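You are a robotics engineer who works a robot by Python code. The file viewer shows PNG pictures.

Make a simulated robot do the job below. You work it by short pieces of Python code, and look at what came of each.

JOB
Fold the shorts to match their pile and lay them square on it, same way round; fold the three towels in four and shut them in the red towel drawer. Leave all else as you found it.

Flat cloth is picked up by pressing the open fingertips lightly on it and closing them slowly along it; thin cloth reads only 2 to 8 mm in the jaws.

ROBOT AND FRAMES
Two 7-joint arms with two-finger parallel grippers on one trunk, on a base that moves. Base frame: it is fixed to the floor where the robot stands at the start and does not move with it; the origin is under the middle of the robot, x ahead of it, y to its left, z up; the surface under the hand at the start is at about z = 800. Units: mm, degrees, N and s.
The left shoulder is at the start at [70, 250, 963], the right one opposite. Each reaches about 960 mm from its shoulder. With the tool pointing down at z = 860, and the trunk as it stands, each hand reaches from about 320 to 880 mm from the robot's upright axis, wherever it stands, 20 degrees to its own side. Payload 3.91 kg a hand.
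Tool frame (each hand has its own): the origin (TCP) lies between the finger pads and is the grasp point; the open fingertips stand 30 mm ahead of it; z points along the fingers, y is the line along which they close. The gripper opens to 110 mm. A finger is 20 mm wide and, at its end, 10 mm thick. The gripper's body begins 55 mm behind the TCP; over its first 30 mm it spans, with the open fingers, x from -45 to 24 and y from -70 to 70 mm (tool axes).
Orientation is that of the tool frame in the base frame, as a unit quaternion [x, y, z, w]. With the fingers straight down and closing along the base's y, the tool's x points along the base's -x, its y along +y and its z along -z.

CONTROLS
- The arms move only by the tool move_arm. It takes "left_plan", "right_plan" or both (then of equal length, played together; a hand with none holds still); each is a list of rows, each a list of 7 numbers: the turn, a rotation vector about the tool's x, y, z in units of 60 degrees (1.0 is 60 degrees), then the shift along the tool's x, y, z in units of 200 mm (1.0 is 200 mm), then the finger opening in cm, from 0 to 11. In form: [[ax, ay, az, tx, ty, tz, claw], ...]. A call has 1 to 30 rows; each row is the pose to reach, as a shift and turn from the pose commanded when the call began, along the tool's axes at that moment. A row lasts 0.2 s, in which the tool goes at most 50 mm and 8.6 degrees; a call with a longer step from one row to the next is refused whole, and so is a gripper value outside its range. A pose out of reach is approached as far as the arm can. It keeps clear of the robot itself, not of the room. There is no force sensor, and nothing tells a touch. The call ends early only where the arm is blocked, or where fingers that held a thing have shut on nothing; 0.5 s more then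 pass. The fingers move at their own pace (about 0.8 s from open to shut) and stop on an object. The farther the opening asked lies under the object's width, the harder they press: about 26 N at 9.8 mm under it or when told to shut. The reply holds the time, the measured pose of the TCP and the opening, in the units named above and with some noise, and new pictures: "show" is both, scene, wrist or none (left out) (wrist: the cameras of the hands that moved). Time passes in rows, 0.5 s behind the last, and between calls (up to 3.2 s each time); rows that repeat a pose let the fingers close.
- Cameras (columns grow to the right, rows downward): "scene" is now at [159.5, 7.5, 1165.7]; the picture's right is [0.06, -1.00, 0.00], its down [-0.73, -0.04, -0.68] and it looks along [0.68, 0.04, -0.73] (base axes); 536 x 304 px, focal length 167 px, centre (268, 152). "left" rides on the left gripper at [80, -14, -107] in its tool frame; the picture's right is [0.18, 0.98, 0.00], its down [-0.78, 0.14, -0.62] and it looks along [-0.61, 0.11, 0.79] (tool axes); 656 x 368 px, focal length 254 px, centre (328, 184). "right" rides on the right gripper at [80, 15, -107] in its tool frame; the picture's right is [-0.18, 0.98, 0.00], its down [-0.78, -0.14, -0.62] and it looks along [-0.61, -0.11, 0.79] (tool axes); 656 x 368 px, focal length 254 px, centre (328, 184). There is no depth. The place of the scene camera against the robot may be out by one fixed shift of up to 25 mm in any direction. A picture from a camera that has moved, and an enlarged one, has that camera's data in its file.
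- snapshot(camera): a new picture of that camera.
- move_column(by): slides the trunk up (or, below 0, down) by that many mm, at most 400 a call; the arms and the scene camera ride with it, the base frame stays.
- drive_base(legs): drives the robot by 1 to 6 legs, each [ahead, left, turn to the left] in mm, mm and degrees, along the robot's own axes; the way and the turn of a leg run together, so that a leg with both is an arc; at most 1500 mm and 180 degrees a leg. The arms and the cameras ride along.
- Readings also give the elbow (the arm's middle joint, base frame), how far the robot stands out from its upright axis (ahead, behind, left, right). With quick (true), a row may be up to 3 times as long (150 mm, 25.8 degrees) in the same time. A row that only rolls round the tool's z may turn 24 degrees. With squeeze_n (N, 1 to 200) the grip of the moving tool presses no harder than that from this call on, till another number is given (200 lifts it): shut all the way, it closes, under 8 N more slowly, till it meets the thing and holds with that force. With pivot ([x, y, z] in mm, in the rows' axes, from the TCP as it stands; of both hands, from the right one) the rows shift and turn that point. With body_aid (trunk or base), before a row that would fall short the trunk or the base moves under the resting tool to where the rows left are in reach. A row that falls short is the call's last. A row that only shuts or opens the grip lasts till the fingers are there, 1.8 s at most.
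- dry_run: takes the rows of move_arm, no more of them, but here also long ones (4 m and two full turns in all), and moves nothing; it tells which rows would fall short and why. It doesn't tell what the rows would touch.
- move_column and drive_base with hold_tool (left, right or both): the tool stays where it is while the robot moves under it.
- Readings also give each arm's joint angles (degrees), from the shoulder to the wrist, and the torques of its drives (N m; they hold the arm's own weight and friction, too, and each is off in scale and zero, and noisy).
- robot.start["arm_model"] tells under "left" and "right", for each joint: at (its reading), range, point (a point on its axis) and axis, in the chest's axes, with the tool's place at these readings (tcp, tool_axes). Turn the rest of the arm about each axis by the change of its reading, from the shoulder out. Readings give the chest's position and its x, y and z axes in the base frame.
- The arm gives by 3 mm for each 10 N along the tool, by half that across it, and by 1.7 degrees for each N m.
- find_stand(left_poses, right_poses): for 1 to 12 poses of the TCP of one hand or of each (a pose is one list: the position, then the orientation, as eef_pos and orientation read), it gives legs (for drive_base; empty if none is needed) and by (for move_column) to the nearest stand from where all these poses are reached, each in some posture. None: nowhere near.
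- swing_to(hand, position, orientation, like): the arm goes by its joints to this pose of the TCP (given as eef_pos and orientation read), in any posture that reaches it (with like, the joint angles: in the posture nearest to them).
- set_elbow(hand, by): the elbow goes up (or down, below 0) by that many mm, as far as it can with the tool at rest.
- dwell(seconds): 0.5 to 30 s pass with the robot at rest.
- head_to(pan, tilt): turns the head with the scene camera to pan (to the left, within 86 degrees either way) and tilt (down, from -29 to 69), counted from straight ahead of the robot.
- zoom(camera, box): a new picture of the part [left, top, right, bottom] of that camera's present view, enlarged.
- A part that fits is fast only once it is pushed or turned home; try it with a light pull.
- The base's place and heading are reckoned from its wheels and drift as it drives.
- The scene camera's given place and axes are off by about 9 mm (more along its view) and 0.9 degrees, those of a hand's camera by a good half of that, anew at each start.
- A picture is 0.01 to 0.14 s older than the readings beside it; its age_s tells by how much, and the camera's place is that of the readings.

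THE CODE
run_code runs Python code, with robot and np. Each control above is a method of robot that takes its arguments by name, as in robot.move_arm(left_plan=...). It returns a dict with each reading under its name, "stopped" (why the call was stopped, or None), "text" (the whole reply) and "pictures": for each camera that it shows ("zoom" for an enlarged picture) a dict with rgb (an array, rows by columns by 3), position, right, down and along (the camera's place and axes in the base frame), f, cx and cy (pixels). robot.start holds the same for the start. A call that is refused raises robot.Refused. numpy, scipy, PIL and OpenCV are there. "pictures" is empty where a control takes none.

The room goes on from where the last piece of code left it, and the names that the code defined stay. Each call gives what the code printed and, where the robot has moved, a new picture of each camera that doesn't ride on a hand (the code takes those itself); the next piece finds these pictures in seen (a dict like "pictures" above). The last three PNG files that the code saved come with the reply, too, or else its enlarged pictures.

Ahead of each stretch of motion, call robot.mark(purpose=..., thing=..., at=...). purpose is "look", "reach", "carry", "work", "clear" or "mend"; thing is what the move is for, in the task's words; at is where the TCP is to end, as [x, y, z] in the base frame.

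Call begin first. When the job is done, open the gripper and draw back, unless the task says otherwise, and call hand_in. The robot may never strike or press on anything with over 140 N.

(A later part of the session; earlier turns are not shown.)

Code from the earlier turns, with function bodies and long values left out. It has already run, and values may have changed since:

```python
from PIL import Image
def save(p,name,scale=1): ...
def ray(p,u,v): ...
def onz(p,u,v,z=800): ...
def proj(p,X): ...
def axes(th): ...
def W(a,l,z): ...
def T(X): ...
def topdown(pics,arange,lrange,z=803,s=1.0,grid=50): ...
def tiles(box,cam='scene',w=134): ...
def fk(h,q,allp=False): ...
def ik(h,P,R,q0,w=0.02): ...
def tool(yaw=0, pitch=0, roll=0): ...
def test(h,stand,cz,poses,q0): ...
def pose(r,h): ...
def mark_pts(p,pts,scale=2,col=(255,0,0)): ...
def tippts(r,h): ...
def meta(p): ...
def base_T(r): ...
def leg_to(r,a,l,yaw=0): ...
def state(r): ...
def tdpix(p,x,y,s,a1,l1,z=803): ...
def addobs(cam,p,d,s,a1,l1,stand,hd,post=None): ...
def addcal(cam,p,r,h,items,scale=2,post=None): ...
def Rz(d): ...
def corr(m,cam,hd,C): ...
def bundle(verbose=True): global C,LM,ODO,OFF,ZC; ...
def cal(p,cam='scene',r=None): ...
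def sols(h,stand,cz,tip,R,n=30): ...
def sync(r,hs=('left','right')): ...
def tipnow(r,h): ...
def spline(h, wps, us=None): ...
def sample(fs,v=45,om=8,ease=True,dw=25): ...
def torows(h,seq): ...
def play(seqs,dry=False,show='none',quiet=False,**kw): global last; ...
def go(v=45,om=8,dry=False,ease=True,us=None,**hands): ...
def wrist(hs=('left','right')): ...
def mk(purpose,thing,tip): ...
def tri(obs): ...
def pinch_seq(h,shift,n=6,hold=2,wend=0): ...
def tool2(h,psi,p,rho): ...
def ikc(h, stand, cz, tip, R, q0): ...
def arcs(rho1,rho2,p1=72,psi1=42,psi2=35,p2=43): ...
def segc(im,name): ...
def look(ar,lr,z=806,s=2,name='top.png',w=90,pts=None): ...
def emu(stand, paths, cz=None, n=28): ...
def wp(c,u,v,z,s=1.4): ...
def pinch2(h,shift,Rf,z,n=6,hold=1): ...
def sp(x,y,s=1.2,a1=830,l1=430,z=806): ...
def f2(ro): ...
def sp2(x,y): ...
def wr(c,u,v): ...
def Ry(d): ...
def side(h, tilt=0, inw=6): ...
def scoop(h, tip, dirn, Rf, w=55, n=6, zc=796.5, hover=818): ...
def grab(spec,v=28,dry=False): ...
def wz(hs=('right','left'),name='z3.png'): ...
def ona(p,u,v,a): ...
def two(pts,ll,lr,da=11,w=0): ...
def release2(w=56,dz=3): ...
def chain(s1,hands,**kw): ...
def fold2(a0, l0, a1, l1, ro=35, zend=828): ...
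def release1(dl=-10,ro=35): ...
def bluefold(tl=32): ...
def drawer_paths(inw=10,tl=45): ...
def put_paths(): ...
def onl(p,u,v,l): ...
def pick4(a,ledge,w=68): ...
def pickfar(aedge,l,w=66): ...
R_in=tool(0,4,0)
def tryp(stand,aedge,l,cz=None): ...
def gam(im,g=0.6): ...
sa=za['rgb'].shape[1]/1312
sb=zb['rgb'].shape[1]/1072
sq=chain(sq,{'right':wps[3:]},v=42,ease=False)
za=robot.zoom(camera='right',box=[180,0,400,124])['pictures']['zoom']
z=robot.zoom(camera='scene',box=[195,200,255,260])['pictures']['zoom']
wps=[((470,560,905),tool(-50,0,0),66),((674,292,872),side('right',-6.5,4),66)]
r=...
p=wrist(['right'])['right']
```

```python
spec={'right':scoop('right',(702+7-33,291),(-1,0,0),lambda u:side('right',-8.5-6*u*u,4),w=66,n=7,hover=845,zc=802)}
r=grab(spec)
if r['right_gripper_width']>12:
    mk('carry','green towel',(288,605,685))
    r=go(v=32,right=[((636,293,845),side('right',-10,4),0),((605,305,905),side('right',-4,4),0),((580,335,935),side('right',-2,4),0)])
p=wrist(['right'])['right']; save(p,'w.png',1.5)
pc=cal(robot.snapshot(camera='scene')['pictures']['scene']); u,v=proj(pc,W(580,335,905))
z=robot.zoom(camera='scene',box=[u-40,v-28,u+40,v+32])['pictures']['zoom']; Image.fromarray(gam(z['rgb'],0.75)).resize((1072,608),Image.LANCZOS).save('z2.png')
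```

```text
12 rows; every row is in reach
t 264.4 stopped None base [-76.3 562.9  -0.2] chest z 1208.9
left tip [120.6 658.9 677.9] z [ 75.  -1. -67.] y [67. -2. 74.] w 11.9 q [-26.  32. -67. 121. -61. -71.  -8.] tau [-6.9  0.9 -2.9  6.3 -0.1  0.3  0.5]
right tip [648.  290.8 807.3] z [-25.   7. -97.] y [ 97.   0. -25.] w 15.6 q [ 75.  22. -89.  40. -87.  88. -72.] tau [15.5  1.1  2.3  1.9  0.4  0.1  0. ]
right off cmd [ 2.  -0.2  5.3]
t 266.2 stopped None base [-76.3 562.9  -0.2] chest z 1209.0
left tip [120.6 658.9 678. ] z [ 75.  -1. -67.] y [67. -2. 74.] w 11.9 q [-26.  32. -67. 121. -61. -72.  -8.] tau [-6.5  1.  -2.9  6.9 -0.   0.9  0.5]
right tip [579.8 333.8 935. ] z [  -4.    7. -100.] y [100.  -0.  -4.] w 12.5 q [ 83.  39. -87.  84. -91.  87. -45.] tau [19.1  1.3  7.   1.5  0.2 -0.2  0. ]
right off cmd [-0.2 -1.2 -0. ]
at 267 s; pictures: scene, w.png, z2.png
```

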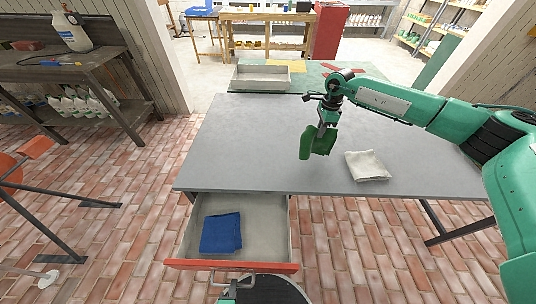

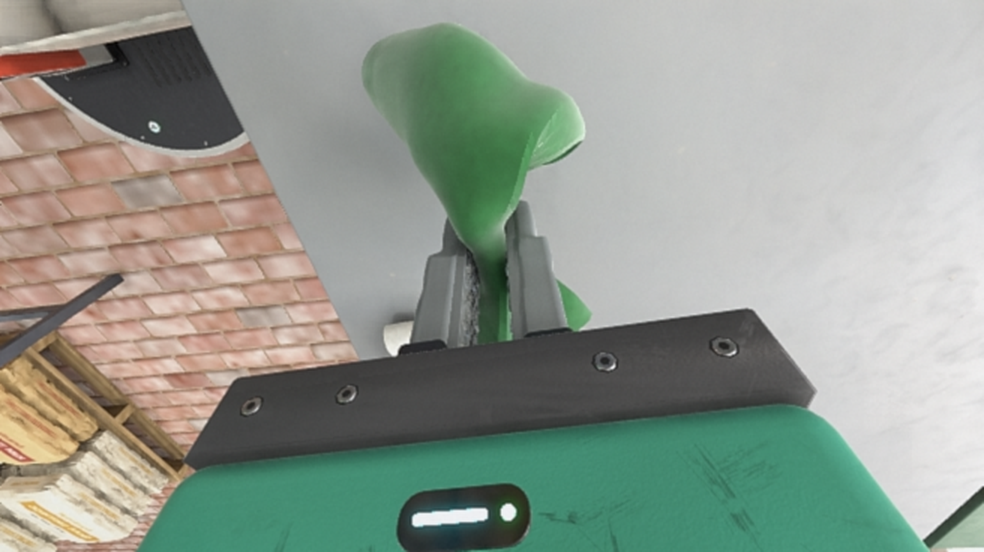

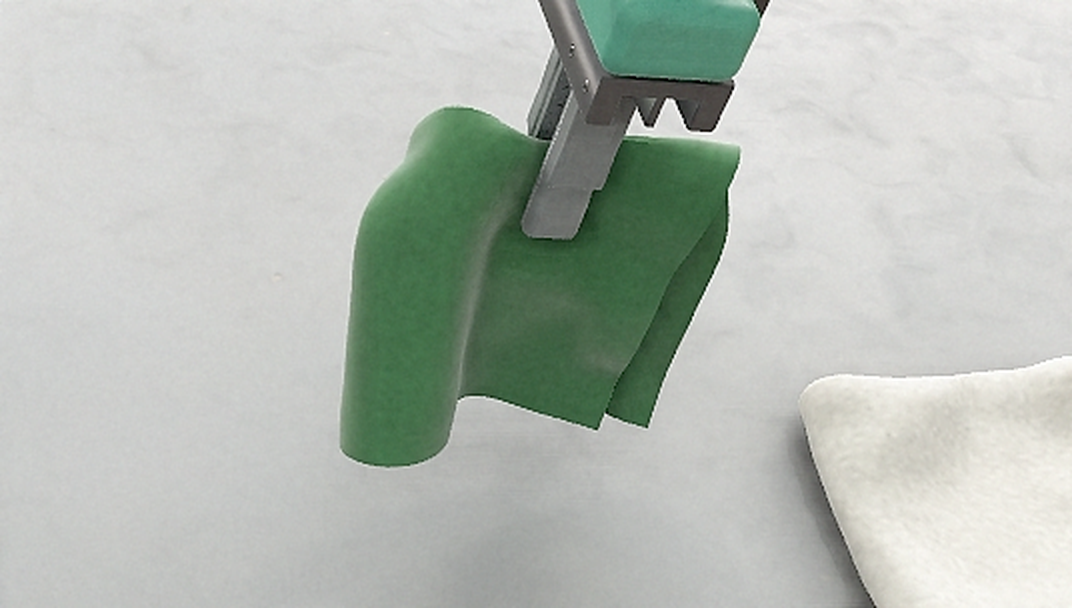

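```python
zg=cal(z)
for uv in [(364,65),(440,25),(585,125),(590,315),(560,282)]:
    print(uv,[T(onz(p,uv[0]/1.5,uv[1]/1.5,zz)) for zz in (960,900,860,830)])
for uv in [(395,465),(342,450),(450,445),(600,429),(648,427),(465,396),(553,238),(738,148)]:
    print(uv,[ona(zg,uv[0]/2,uv[1]/2,aa) for aa in (530,555,585)])
za=robot.zoom(camera='right',box=[220,0,440,240])['pictures']['zoom']; Image.fromarray(gam(za['rgb'],0.8)).resize((1312,736),Image.LANCZOS).save('z1.png')
```

```text
(364, 65) [array([557.2, 400.5, 960. ]), array([536.2, 398.1, 900. ]), array([522.1, 396.4, 860. ]), array([511.6, 395.2, 830. ])]
(440, 25) [array([580.5, 405.8, 960. ]), array([571.2, 406. , 900. ]), array([565. , 406.1, 860. ]), array([560.3, 406.2, 830. ])]
(585, 125) [array([616.6, 374.3, 960. ]), array([625.6, 358.5, 900. ]), array([631.5, 348.1, 860. ]), array([636. , 340.2, 830. ])]
(590, 315) [array([615.6, 300. , 960. ]), array([624.1, 246.9, 900. ]), array([629.7, 211.5, 860. ]), array([633.9, 184.9, 830. ])]
(560, 282) [array([605. , 318.3, 960. ]), array([608.1, 274.3, 900. ]), array([610.1, 245. , 860. ]), array([611.7, 223. , 830. ])]
(395, 465) [array([530. , 390.2, 846.1]), array([555. , 381.3, 815.3]), array([585. , 370.7, 778.3])]
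(342, 450) [array([530. , 413.9, 855.5]), array([555. , 406.4, 825.2]), array([585. , 397.3, 788.8])]
(450, 445) [array([530. , 369.8, 859.8]), array([555. , 359.8, 829.7]), array([585. , 347.7, 793.6])]
(600, 429) [array([530. , 310.6, 871.5]), array([555. , 297.3, 842.1]), array([585. , 281.3, 806.8])]
(648, 427) [array([530. , 291.4, 873.2]), array([555. , 277. , 843.9]), array([585. , 259.7, 808.7])]
(465, 396) [array([530. , 369.9, 890.6]), array([555. , 359.9, 862.3]), array([585. , 347.9, 828.3])]
(553, 238) [array([530. , 356.1, 977.9]), array([555. , 345.4, 954.5]), array([585. , 332.4, 926.3])]
(738, 148) [array([ 530. ,  303.3, 1021.5]), array([ 555. ,  289.5, 1000.5]), array([585. , 273.1, 975.3])]
at 269 s; pictures: z1.png
```

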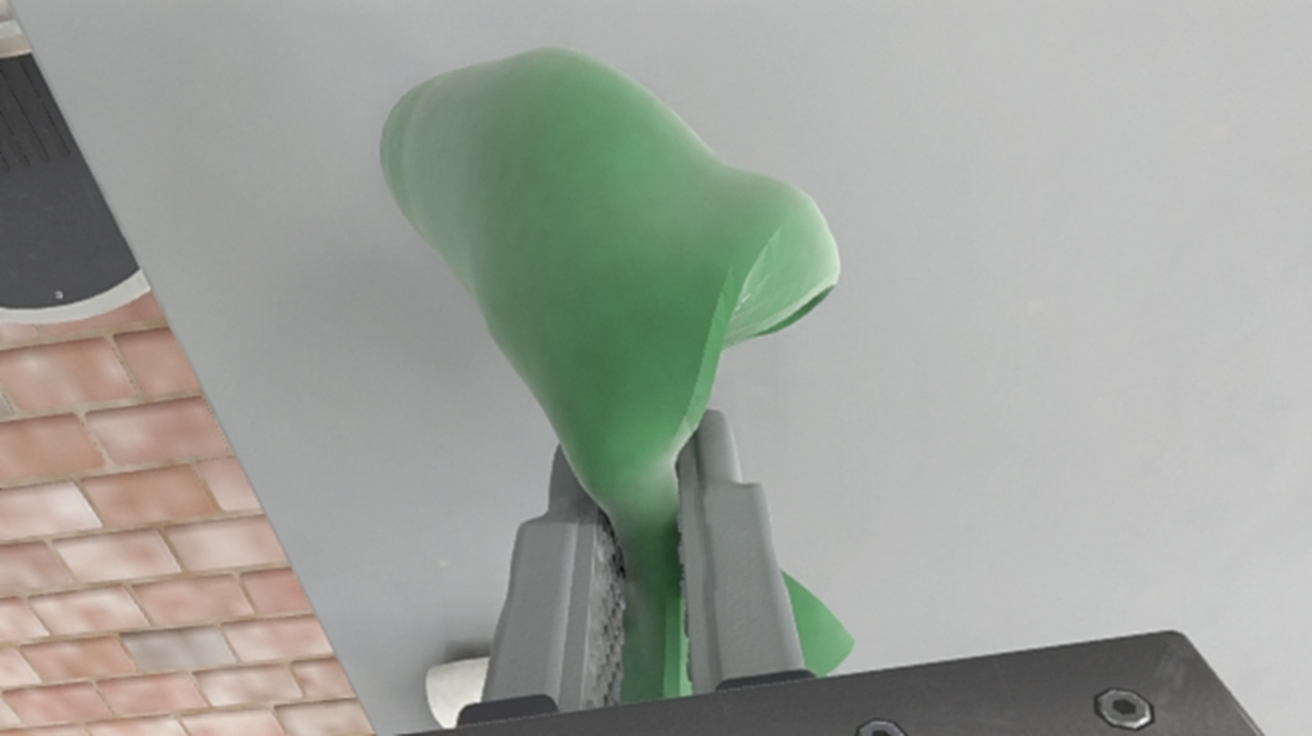

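```python
wps=[((430,470,932),tool(-45,0,2),0),((305,532,890),tool(-6,4,0),0),((290,530,828),R_in,0),((290,510,776),tool(0,4,-3),0)]
w2=[((290,540,754),tool(0,4,-10),0),((290,580,726),tool(0,4,-14),0),((290,610,700),tool(0,4,-9),0),((290,626,685),tool(0,4,-3),0)]
sq=sample({'right':spline('right',wps)},v=38)
sq=chain(sq,{'right':w2},v=22,ease=True)
r=play(sq,dry=True)
if 'every row' in r['text']:
    mk('carry','green towel',w2[-1][0]); r=play(sq)
p=wrist(['right'])['right']; save(p,'w.png',1.5)
z=robot.zoom(camera='scene',box=[215,195,305,265])['pictures']['zoom']; Image.fromarray(gam(z['rgb'],0.75)).resize((1072,608),Image.LANCZOS).save('z2.png')
```

```text
23 rows; every row is in reach
t 273.5 stopped None base [-76.3 562.9  -0.1] chest z 1208.9
left tip [120.6 658.8 677.9] z [ 75.  -1. -67.] y [67. -2. 75.] w 11.9 q [-26.  32. -67. 121. -61. -72.  -8.] tau [-6.1  1.3 -2.5  6.1 -0.1  0.1  0.6]
right tip [289.8 625.8 685.3] z [   7.   -6. -100.] y [ -0. 100.  -6.] w 11.7 q [  64.    5. -113.   99. -124.   77.  -75.] tau [13.7 -2.2  5.8  5.3 -0.1 -0.2  0.1]
right off cmd [-0.2 -0.2  0.3]
at 274 s; pictures: scene, w.png, z2.png
```

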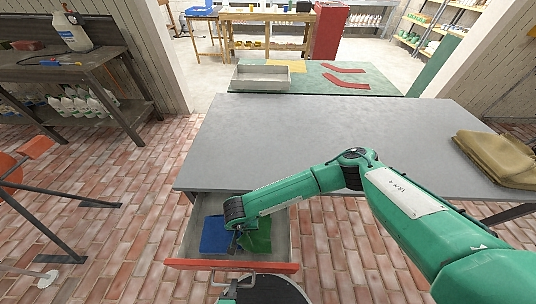

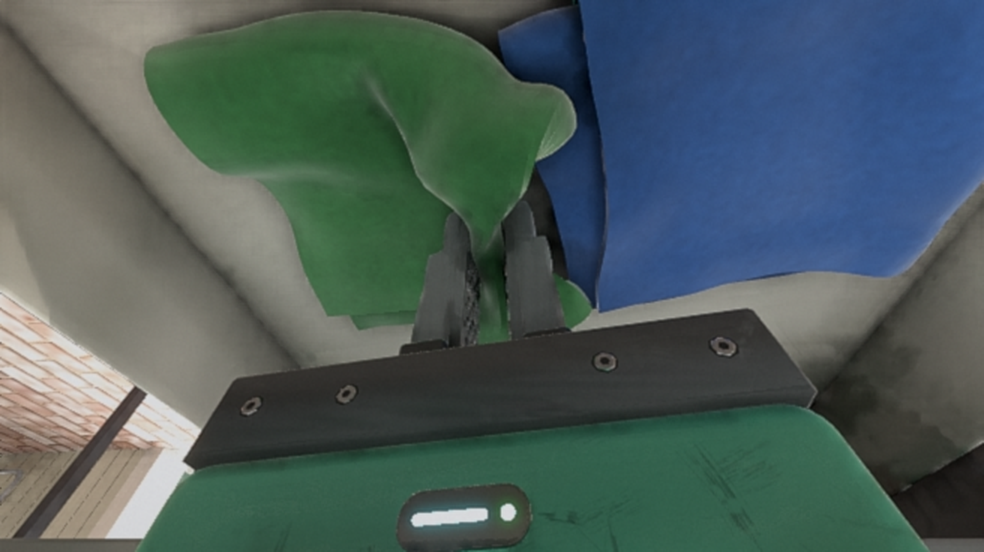

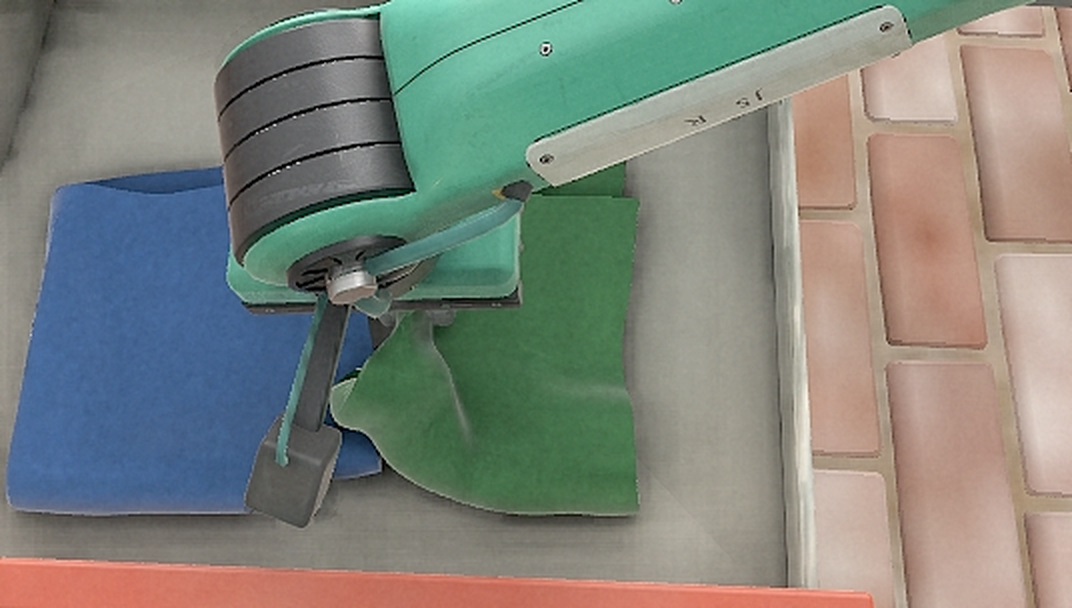

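```python
wps=[((290,632,690),tool(0,4,-1),38),((290,645,701),R_in,46),((290,657,732),None,48),((298,645,795),None,56),((340,580,870),tool(-16,3,0),62)]
mk('clear','green towel',wps[-1][0])
sq=sample({'right':spline('right',wps[:3])},v=14,dw=14,ease=False)
sq=chain(sq,{'right':wps[3:]},v=42,ease=False)
r=play(sq,dry=True)
if 'every row' in r['text']: r=play(sq)
za=robot.zoom(camera='right',box=[220,0,480,146])['pictures']['zoom']; Image.fromarray(gam(za['rgb'])).resize((1312,736),Image.LANCZOS).save('z1.png')
z=robot.zoom(camera='scene',box=[195,195,300,262])['pictures']['zoom']; Image.fromarray(gam(z['rgb'],0.75)).resize((1072,608),Image.LANCZOS).save('z2.png')
```

```text
12 rows; every row is in reach
t 276.7 stopped None base [-76.3 562.9  -0.1] chest z 1208.5
left tip [120.6 658.8 677.9] z [ 74.  -1. -67.] y [67. -2. 74.] w 11.9 q [-26.  32. -67. 121. -61. -72.  -8.] tau [-6.6  1.2 -2.7  6.4 -0.1  0.3  0.5]
right tip [340.2 579.1 869.8] z [   5.   -1. -100.] y [27. 96.  0.] w 60.3 q [  77.   16.  -96.  115. -108.   88.  -65.] tau [15.4 -0.2  5.9  3.   0.  -0.1  0.1]
right off cmd [ 0.2 -0.9 -0.2]
at 277 s; pictures: scene, z1.png, z2.png
```

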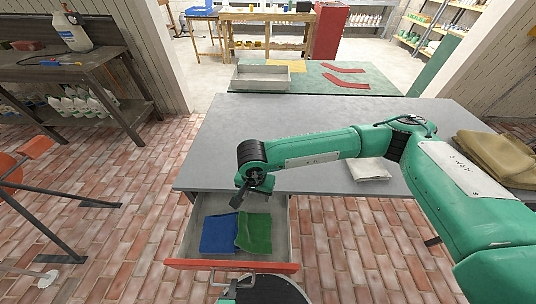

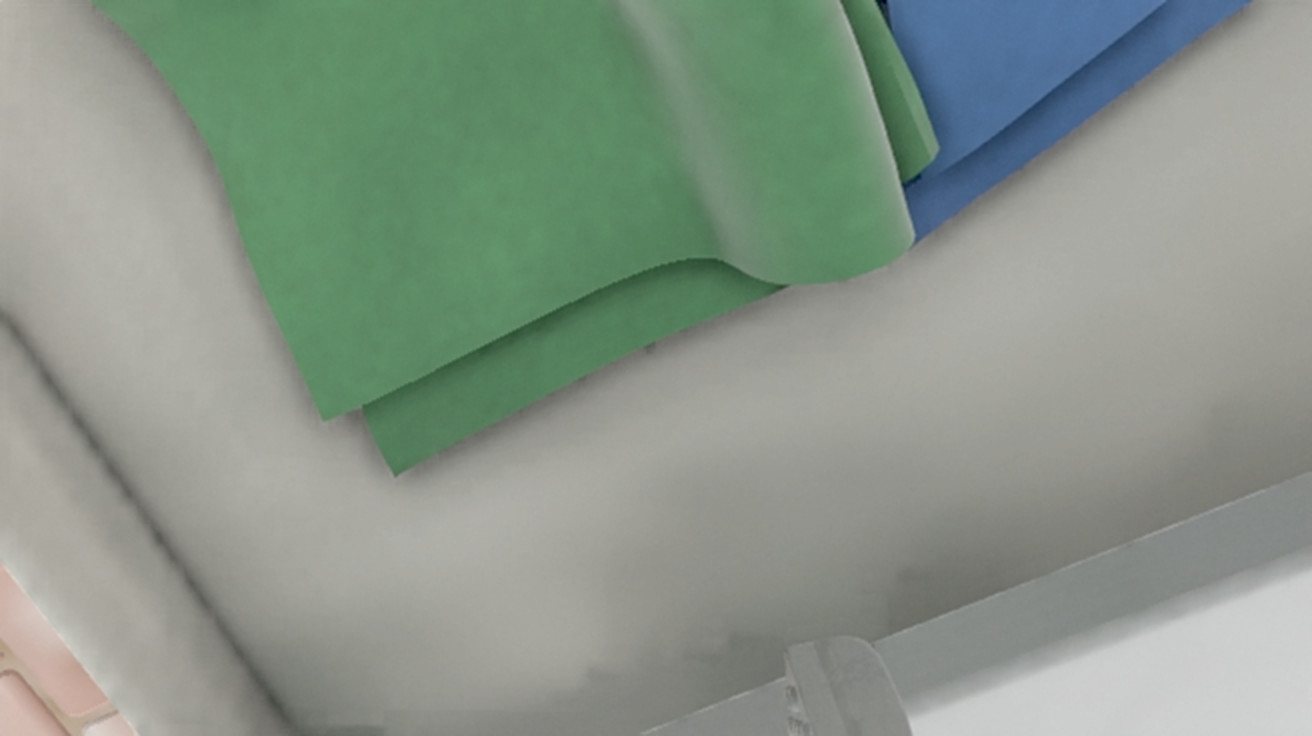

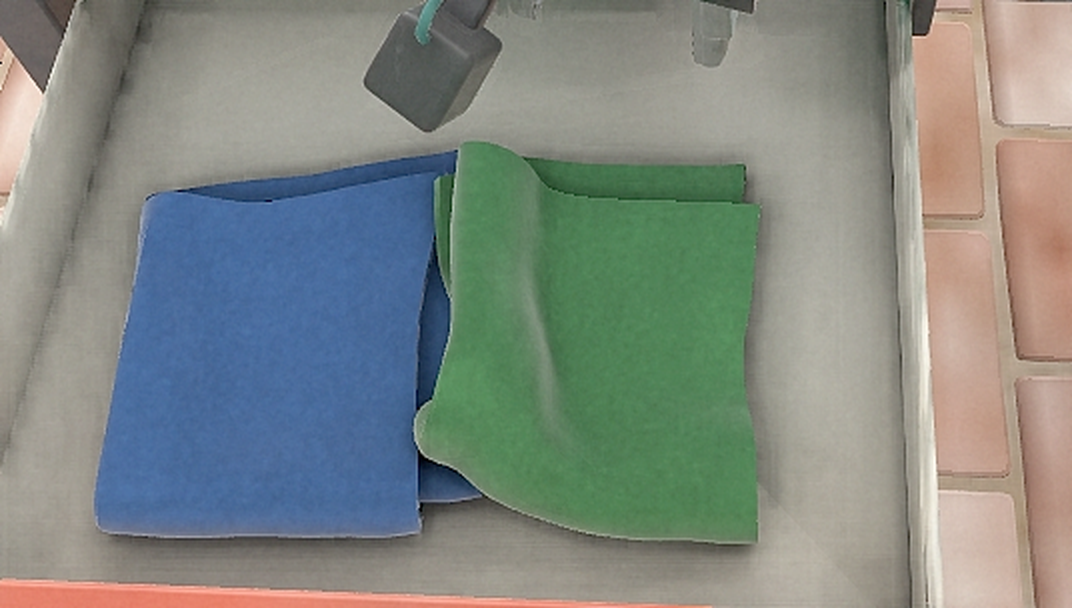

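```python
ZA=cal(za,'right'); ZB=cal(z)
for n,pa,pb in [('top F1 corner',(913,240),(461,144)),('low F1 corner',(938,152),(436,178)),('A corner',(325,420),(762,206)),('B corner',(396,476),(745,164)),('hump',(800,284),(495,146))]:
    print(n,tri([(ZA,pa[0]*sa,pa[1]*sa),(ZB,pb[0]*sb,pb[1]*sb)]))
pp=look((170,420),(440,870),z=675,s=2)
z=robot.zoom(camera='scene',box=[226,205,280,260])['pictures']['zoom']; Image.fromarray(gam(z['rgb'],0.75)).resize((1072,608),Image.LANCZOS).save('z2.png')
p=wrist(['right'])['right']; save(p,'w.png',1.5)
```

```text
top F1 corner (array([332. , 649.9, 783.2]), [array([ 0.7, -0.5]), array([ 0.3, -0.1])])
low F1 corner (array([334.6, 665.4, 738.9]), [array([ 2.9, -1.2]), array([1.2, 0.1])])
A corner (array([341.4, 523.3, 687.6]), [array([0.4, 4.6]), array([-0.9,  2.2])])
B corner (array([362.5, 530.9, 683.5]), [array([0.7, 4.4]), array([-0.7,  2.2])])
hump (array([317.8, 630.1, 818.7]), [array([ 2.4, -5.2]), array([ 1.4, -1.2])])
at 277 s; pictures: top.png, z2.png, w.png
```

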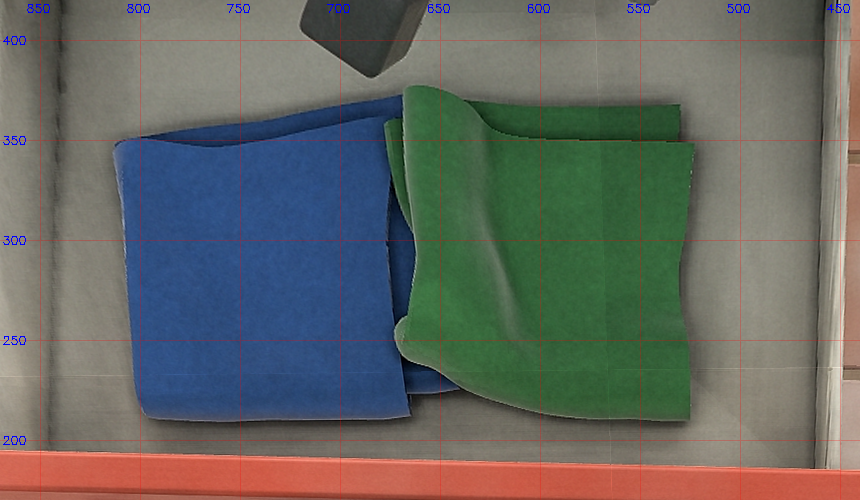

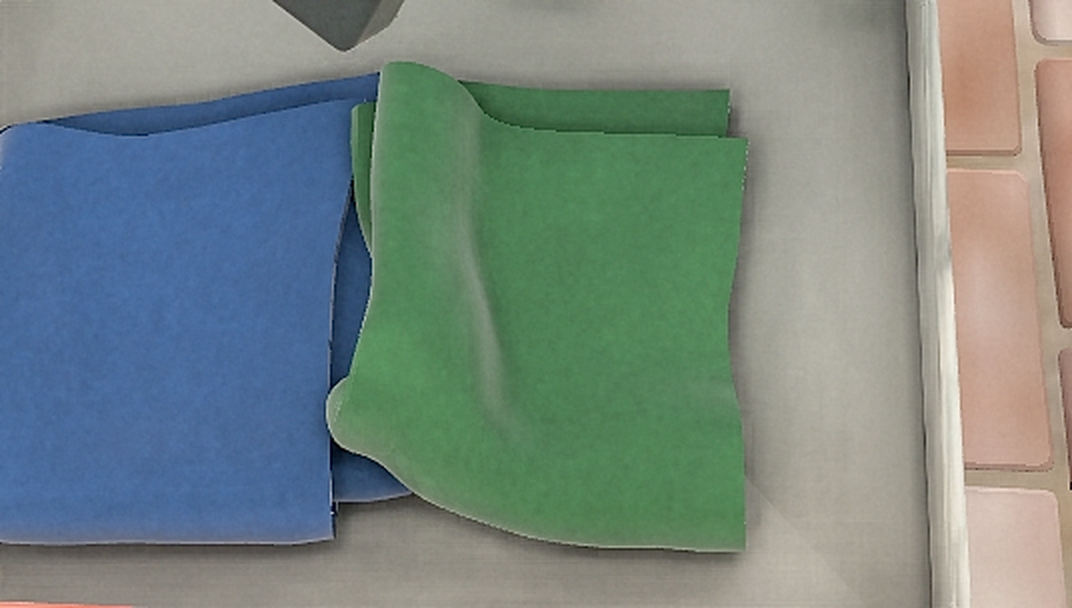

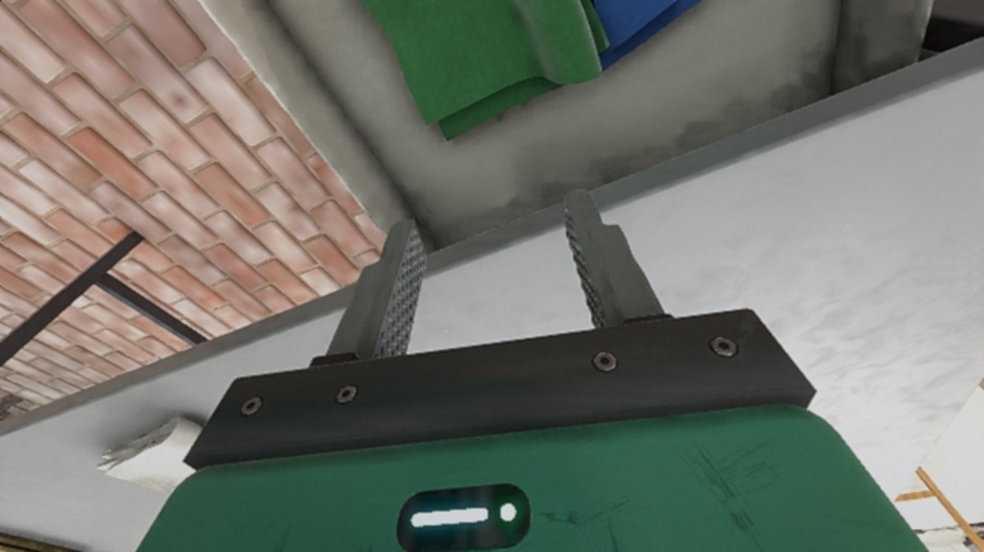

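```python
mk('reach','white towel',(550,105,801))
wps=[((440,380,905),tool(-50,0,0),66),((577,105,872),side('right',-7.5,4),66)]
r=go(v=48,dry=True,right=wps)
if 'every row' in r['text']: r=go(v=48,right=wps)
p=wrist(['right'])['right']; save(p,'w.png',1.5)
Image.fromarray(topdown([p],(420,660),(-10,230),z=806,s=3)).save('top2.png')
z=robot.zoom(camera='scene',box=[195,195,300,262])['pictures']['zoom']; Image.fromarray(gam(z['rgb'],0.75)).resize((1072,608),Image.LANCZOS).save('z2.png')
```

```text
13 rows; every row is in reach
t 280.3 stopped None base [-76.3 562.9  -0.2] chest z 1208.0
left tip [120.5 658.8 677.9] z [ 74.  -1. -67.] y [67. -2. 74.] w 11.9 q [-26.  32. -67. 121. -60. -72.  -8.] tau [-6.3 -0.  -3.3  6.5 -0.1  0.8  0.5]
right tip [576.9 104.6 872.5] z [-13.   7. -99.] y [ 99.  -0. -13.] w 66.2 q [ 77.  52. -86.  68. -89.  87. -74.] tau [17.8  2.9  6.2  2.1  0.2  0.   0.1]
right off cmd [-0.1 -0.4  0.5]
at 280 s; pictures: scene, w.png, top2.png, z2.png
```

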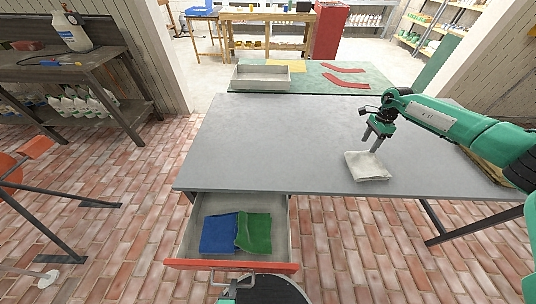

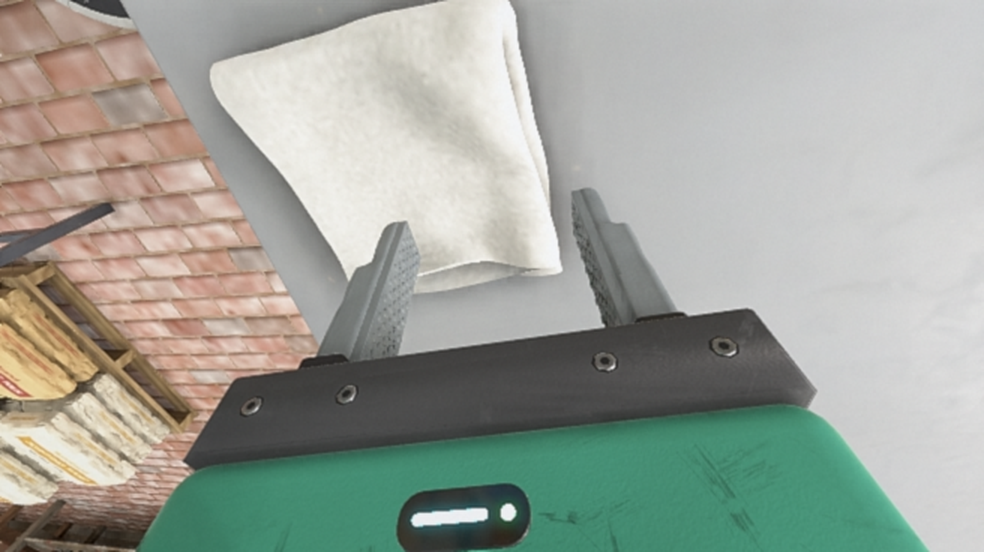

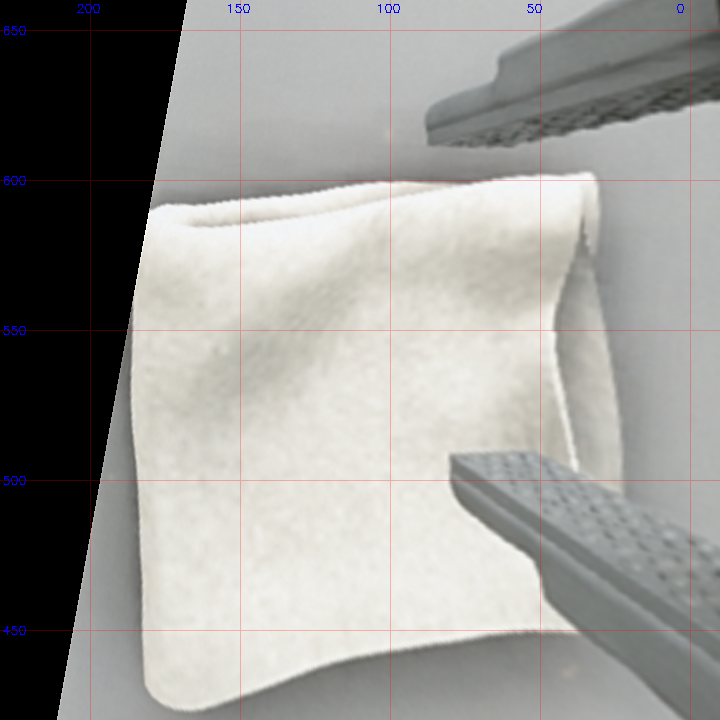

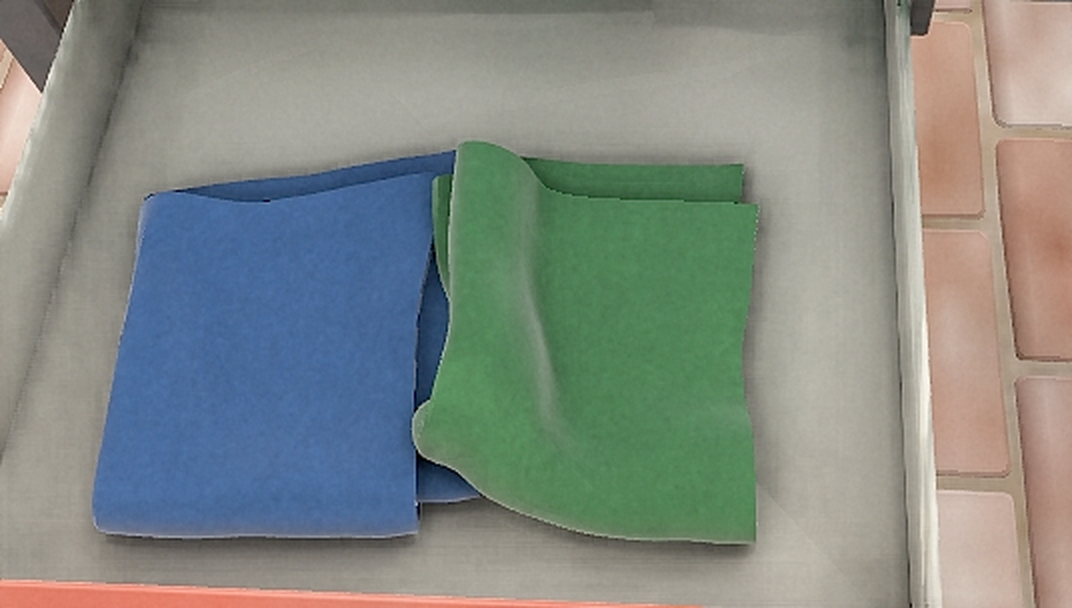

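```python
spec={'right':scoop('right',(600+7-33,106),(-1,0,0),lambda u:side('right',-8-6*u*u,4),w=66,n=7,hover=842,zc=802)}
r=grab(spec)
if r['right_gripper_width']>10:
    mk('carry','white towel',(290,768,705))
    r=go(v=32,right=[((534,108,845),side('right',-10,4),0),((505,125,905),side('right',-4,4),0),((480,175,935),side('right',-2,4),0)])
p=wrist(['right'])['right']; save(p,'w.png',1.5)
pc=cal(robot.snapshot(camera='scene')['pictures']['scene']); u,v=proj(pc,W(480,175,905))
z=robot.zoom(camera='scene',box=[u-45,v-30,u+45,v+36])['pictures']['zoom']; Image.fromarray(gam(z['rgb'],1.4)).resize((1072,608),Image.LANCZOS).save('z2.png')
```

```text
12 rows; every row is in reach
t 283.2 stopped None base [-76.3 562.9  -0.2] chest z 1208.9
left tip [120.6 658.8 677.9] z [ 74.  -1. -67.] y [67. -2. 74.] w 11.9 q [-26.  32. -67. 121. -61. -72.  -8.] tau [-6.5  0.8 -3.1  6.5 -0.1  0.6  0.5]
right tip [546.8 106.2 807.6] z [-23.   7. -97.] y [ 97.   0. -23.] w 12.8 q [ 72.  50. -88.  65. -88.  86. -76.] tau [10.5  3.9  2.6  1.4  0.1  0.1  0. ]
right off cmd [2.8 0.2 5.6]
t 285.1 stopped None base [-76.3 562.9  -0.2] chest z 1208.6
left tip [120.6 658.9 677.9] z [ 74.  -1. -67.] y [67. -2. 74.] w 11.9 q [-26.  32. -67. 121. -61. -72.  -8.] tau [-6.5  0.6 -3.1  7.1 -0.2  1.   0.6]
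right tip [479.8 174.4 935.3] z [  -4.    7. -100.] y [100.  -0.  -4.] w 11.9 q [ 79.  64. -83. 101. -91.  87. -54.] tau [13.6  3.2  7.1  2.3  0.3 -0.2  0.1]
right off cmd [-0.2 -0.6  0.3]
at 286 s; pictures: scene, w.png, z2.png
```

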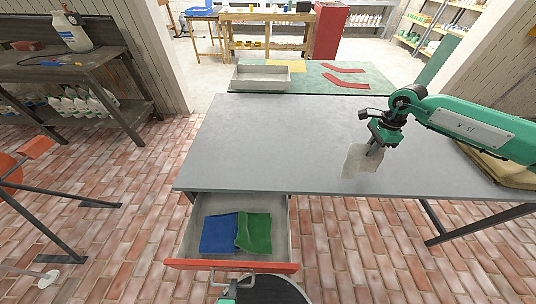

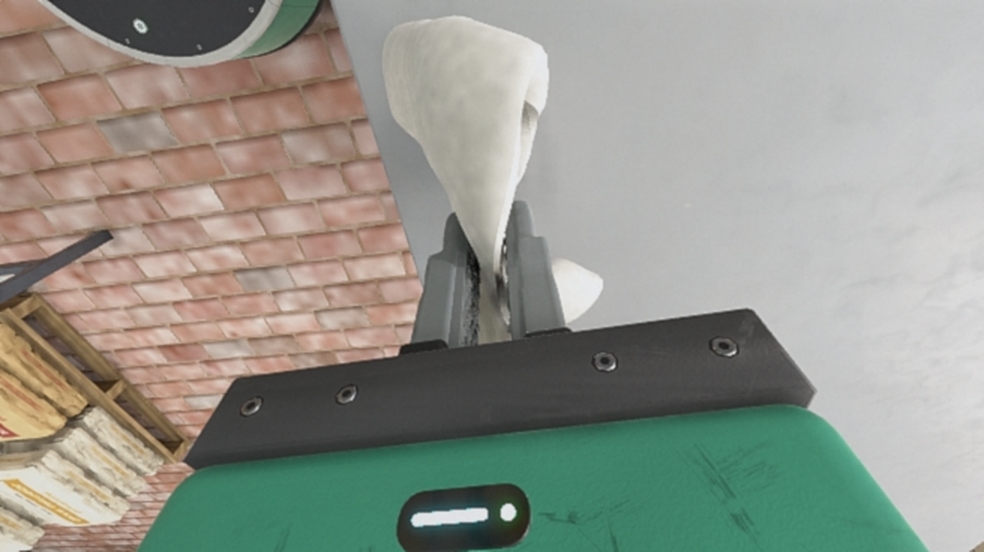

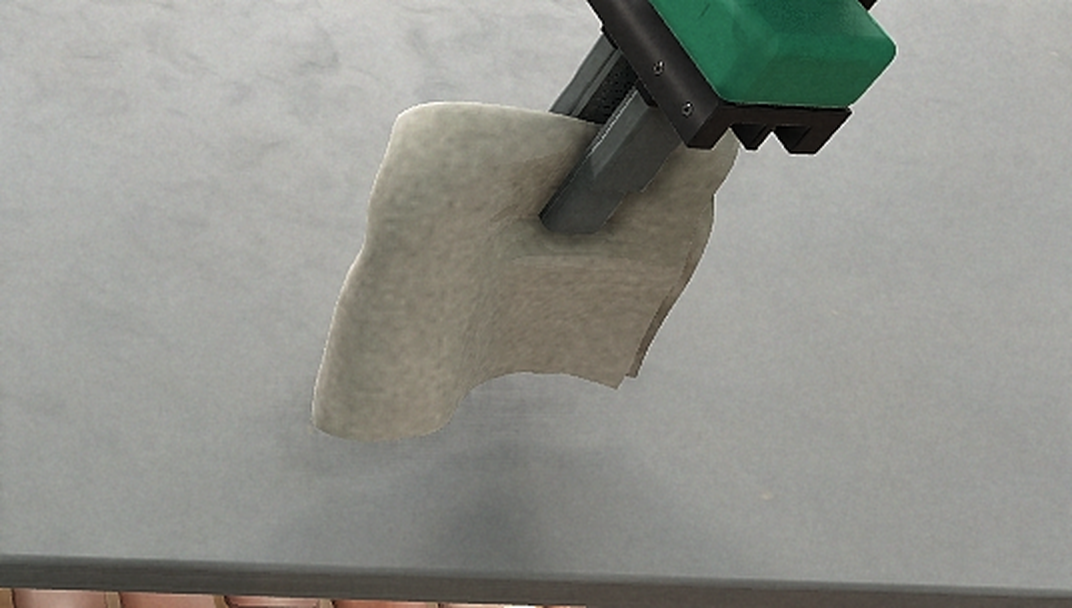

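```python
wps=[((380,340,935),tool(-50,0,2),0),((300,495,885),tool(-8,4,-2),0),((288,570,818),tool(0,4,-12),0)]
w2=[((288,620,794),tool(0,4,-22),0),((288,678,772),tool(0,4,-24),0),((288,732,736),tool(0,4,-14),0),((288,768,705),tool(0,4,-3),0)]
sq=sample({'right':spline('right',wps)},v=38)
sq=chain(sq,{'right':w2},v=24,ease=True)
r=play(sq,dry=True)
if 'every row' in r['text']: r=play(sq)
p=wrist(['right'])['right']; save(p,'w.png',1.5)
z=robot.zoom(camera='scene',box=[185,195,295,265])['pictures']['zoom']; Image.fromarray(gam(z['rgb'],0.9)).resize((1072,608),Image.LANCZOS).save('z2.png')
```

```text
26 rows; every row is in reach
t 292.8 stopped None base [-76.3 562.9  -0.2] chest z 1209.1
left tip [120.6 658.9 677.8] z [ 75.  -0. -67.] y [67. -2. 75.] w 11.9 q [-26.  32. -67. 121. -61. -72.  -8.] tau [-6.5  2.1 -2.3  6.5 -0.1  0.3  0.6]
right tip [288.5 767.3 704.7] z [   7.   -5. -100.] y [  0. 100.  -5.] w 11.0 q [  63.  -14. -109.   80. -118.   79.  -77.] tau [13.7 -5.   6.1  4.4 -0.1 -0.2  0. ]
right off cmd [ 0.5 -0.7 -0.3]
at 293 s; pictures: scene, w.png, z2.png
```

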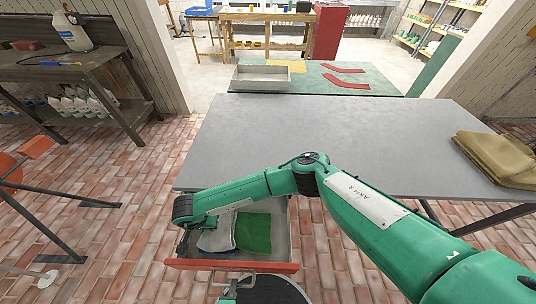

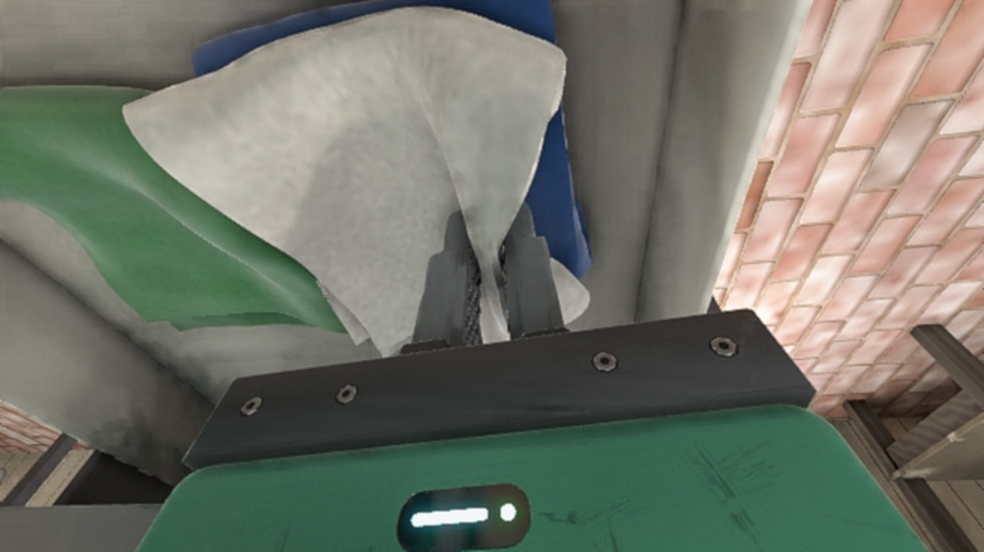

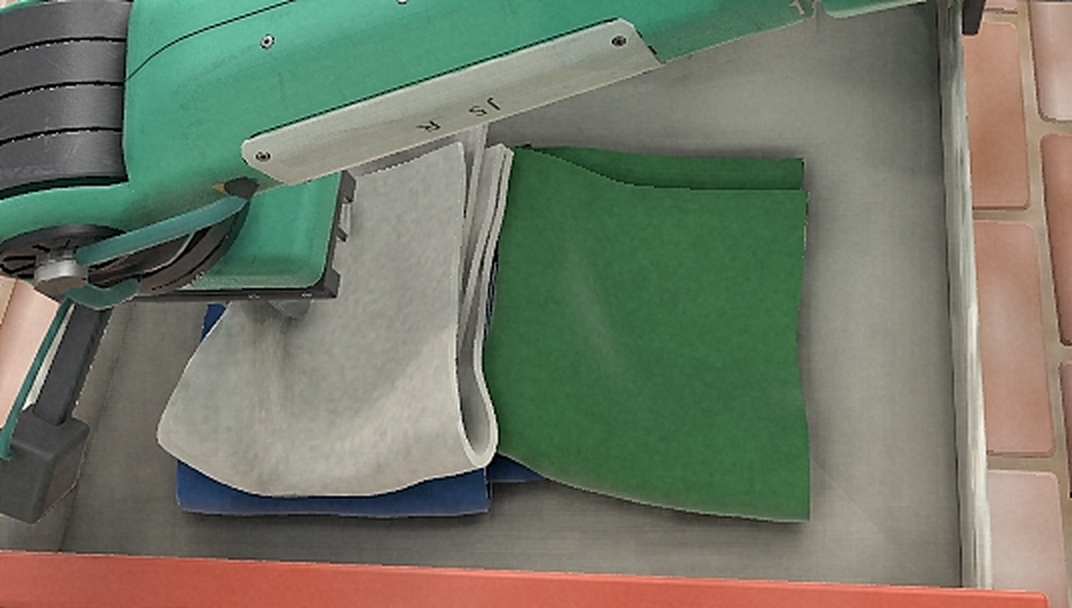

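```python
wps=[((288,776,706),tool(0,4,-1),38),((288,790,712),R_in,46),((288,801,738),None,48),((296,792,800),None,56),((335,730,875),tool(-12,3,0),60)]
mk('clear','white towel',wps[-1][0])
sq=sample({'right':spline('right',wps[:3])},v=14,dw=14,ease=False)
sq=chain(sq,{'right':wps[3:]},v=42,ease=False)
r=play(sq,dry=True)
if 'every row' in r['text']: r=play(sq)
za=robot.zoom(camera='right',box=[100,0,420,179])['pictures']['zoom']; Image.fromarray(gam(za['rgb'],1.0)).resize((1312,736),Image.LANCZOS).save('z1.png')
z=robot.zoom(camera='scene',box=[190,195,295,262])['pictures']['zoom']; Image.fromarray(gam(z['rgb'],1.0)).resize((1072,608),Image.LANCZOS).save('z2.png')
pp=look((170,420),(440,870),z=690,s=2)
```

```text
11 rows; every row is in reach
t 295.9 stopped None base [-76.3 562.9  -0.2] chest z 1209.4
left tip [120.6 658.8 677.9] z [ 75.  -1. -67.] y [67. -2. 75.] w 11.9 q [-26.  32. -67. 121. -61. -72.  -8.] tau [-6.4  1.5 -2.1  6.4 -0.1  0.1  0.6]
right tip [335.5 728.9 875.1] z [   5.   -1. -100.] y [21. 98. -0.] w 60.5 q [  75.   -5.  -94.   96. -108.   90.  -67.] tau [15.4 -2.6  6.5  3.2  0.  -0.1  0.1]
right off cmd [ 0.5 -1.1  0.1]
at 296 s; pictures: scene, z1.png, z2.png, top.png
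```

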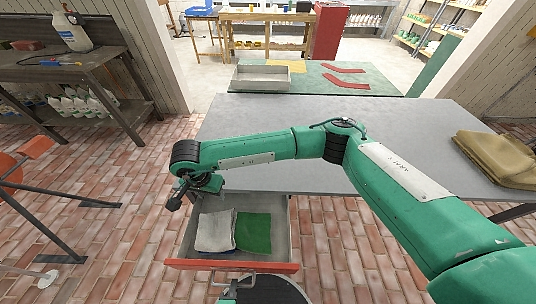

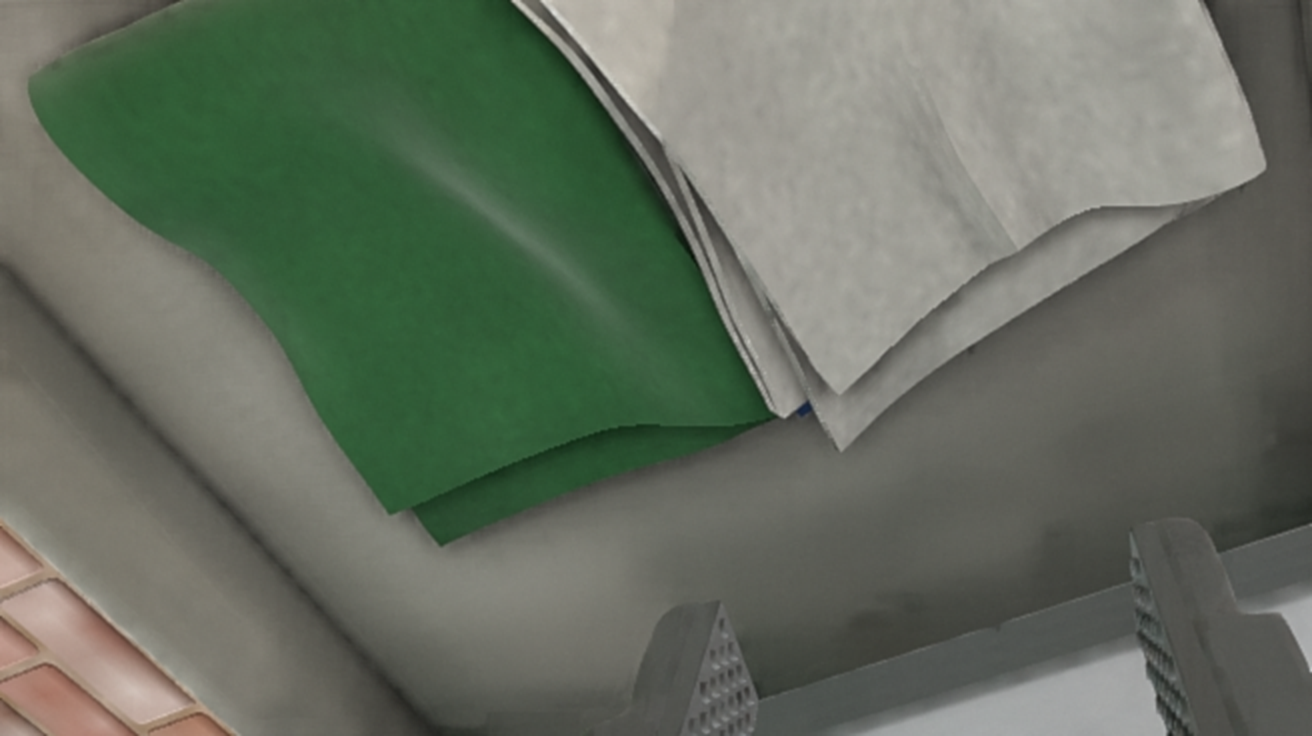

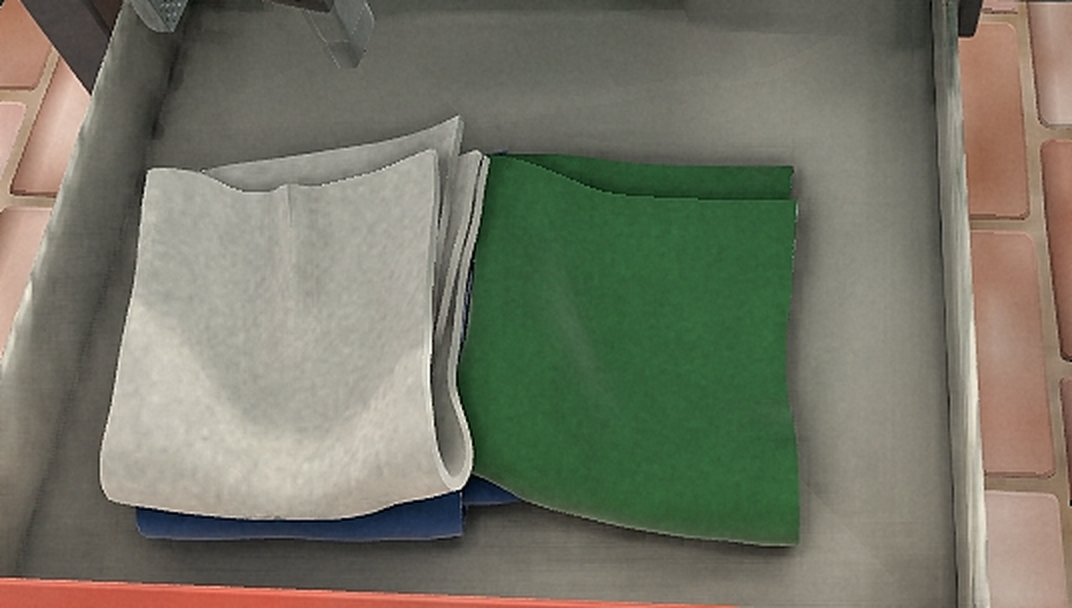

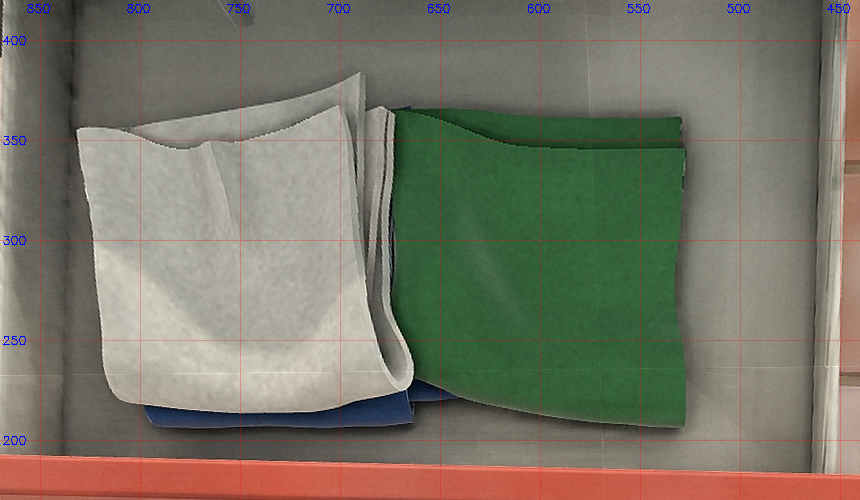

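```python
ZA=cal(za,'right'); ZB=cal(z)
for n,pa,pb in [('white A corner',(841,392),(436,150)),('white B corner',(842,451),(461,116)),('white low corner',(783,418),(482,152)),('white F1 far',(1265,168),(146,169)),('green A',(390,514),(797,201)),('green B',(441,546),(793,167))]:
    print(n,tri([(ZA,pa[0]*sa,pa[1]*sa),(ZB,pb[0]*sb,pb[1]*sb)]))
print('loop top',[tri([(p,124/1.5,106/1.5),(ZB,u*sb,v*sb)]) for u,v in [(440,465),(450,488),(462,487)]])
print('near-left',tri([(p,565/1.5,58/1.5),(ZB,103*sb,480*sb)]))
zl=cal(robot.snapshot(camera='left')['pictures']['left'],'left'); print(T(zl['position']))
zl2=robot.zoom(camera='left',box=[430,40,656,250])['pictures']['zoom']; save(zl2,'w.png',1.5)
```

```text
white A corner (array([357.6, 694.7, 710.4]), [array([0.6, 2.2]), array([-0.3,  1.4])])
white B corner (array([375.8, 686.2, 706.2]), [array([0.6, 1.7]), array([-0.2,  1.2])])
white low corner (array([359.2, 674.2, 705.9]), [array([0.4, 1.3]), array([-0.2,  0.9])])
white F1 far (array([338.2, 815.9, 733.8]), [array([-0.3,  2.5]), array([-0.7,  1.1])])
green A (array([346.6, 527.6, 683.7]), [array([0.6, 1.5]), array([-0.2,  1.2])])
green B (array([366.4, 529.1, 674.4]), [array([0.6, 1.3]), array([-0.1,  1.1])])
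loop top [(array([221.7, 670.6, 725.1]), [array([ 6.5, 11.4]), array([-1. ,  6.9])]), (array([218.7, 666.4, 720. ]), [array([1.3, 2.2]), array([-0.2,  1.4])]), (array([219.6, 662.3, 716.2]), [array([1.6, 2.7]), array([-0.3,  1.7])])]
near-left (array([219.4, 796.6, 740.1]), [array([-1.7, -8.3]), array([ 0.1, -3.7])])
[  3.3 733.4 755.7]
at 296 s; pictures: w.png
```

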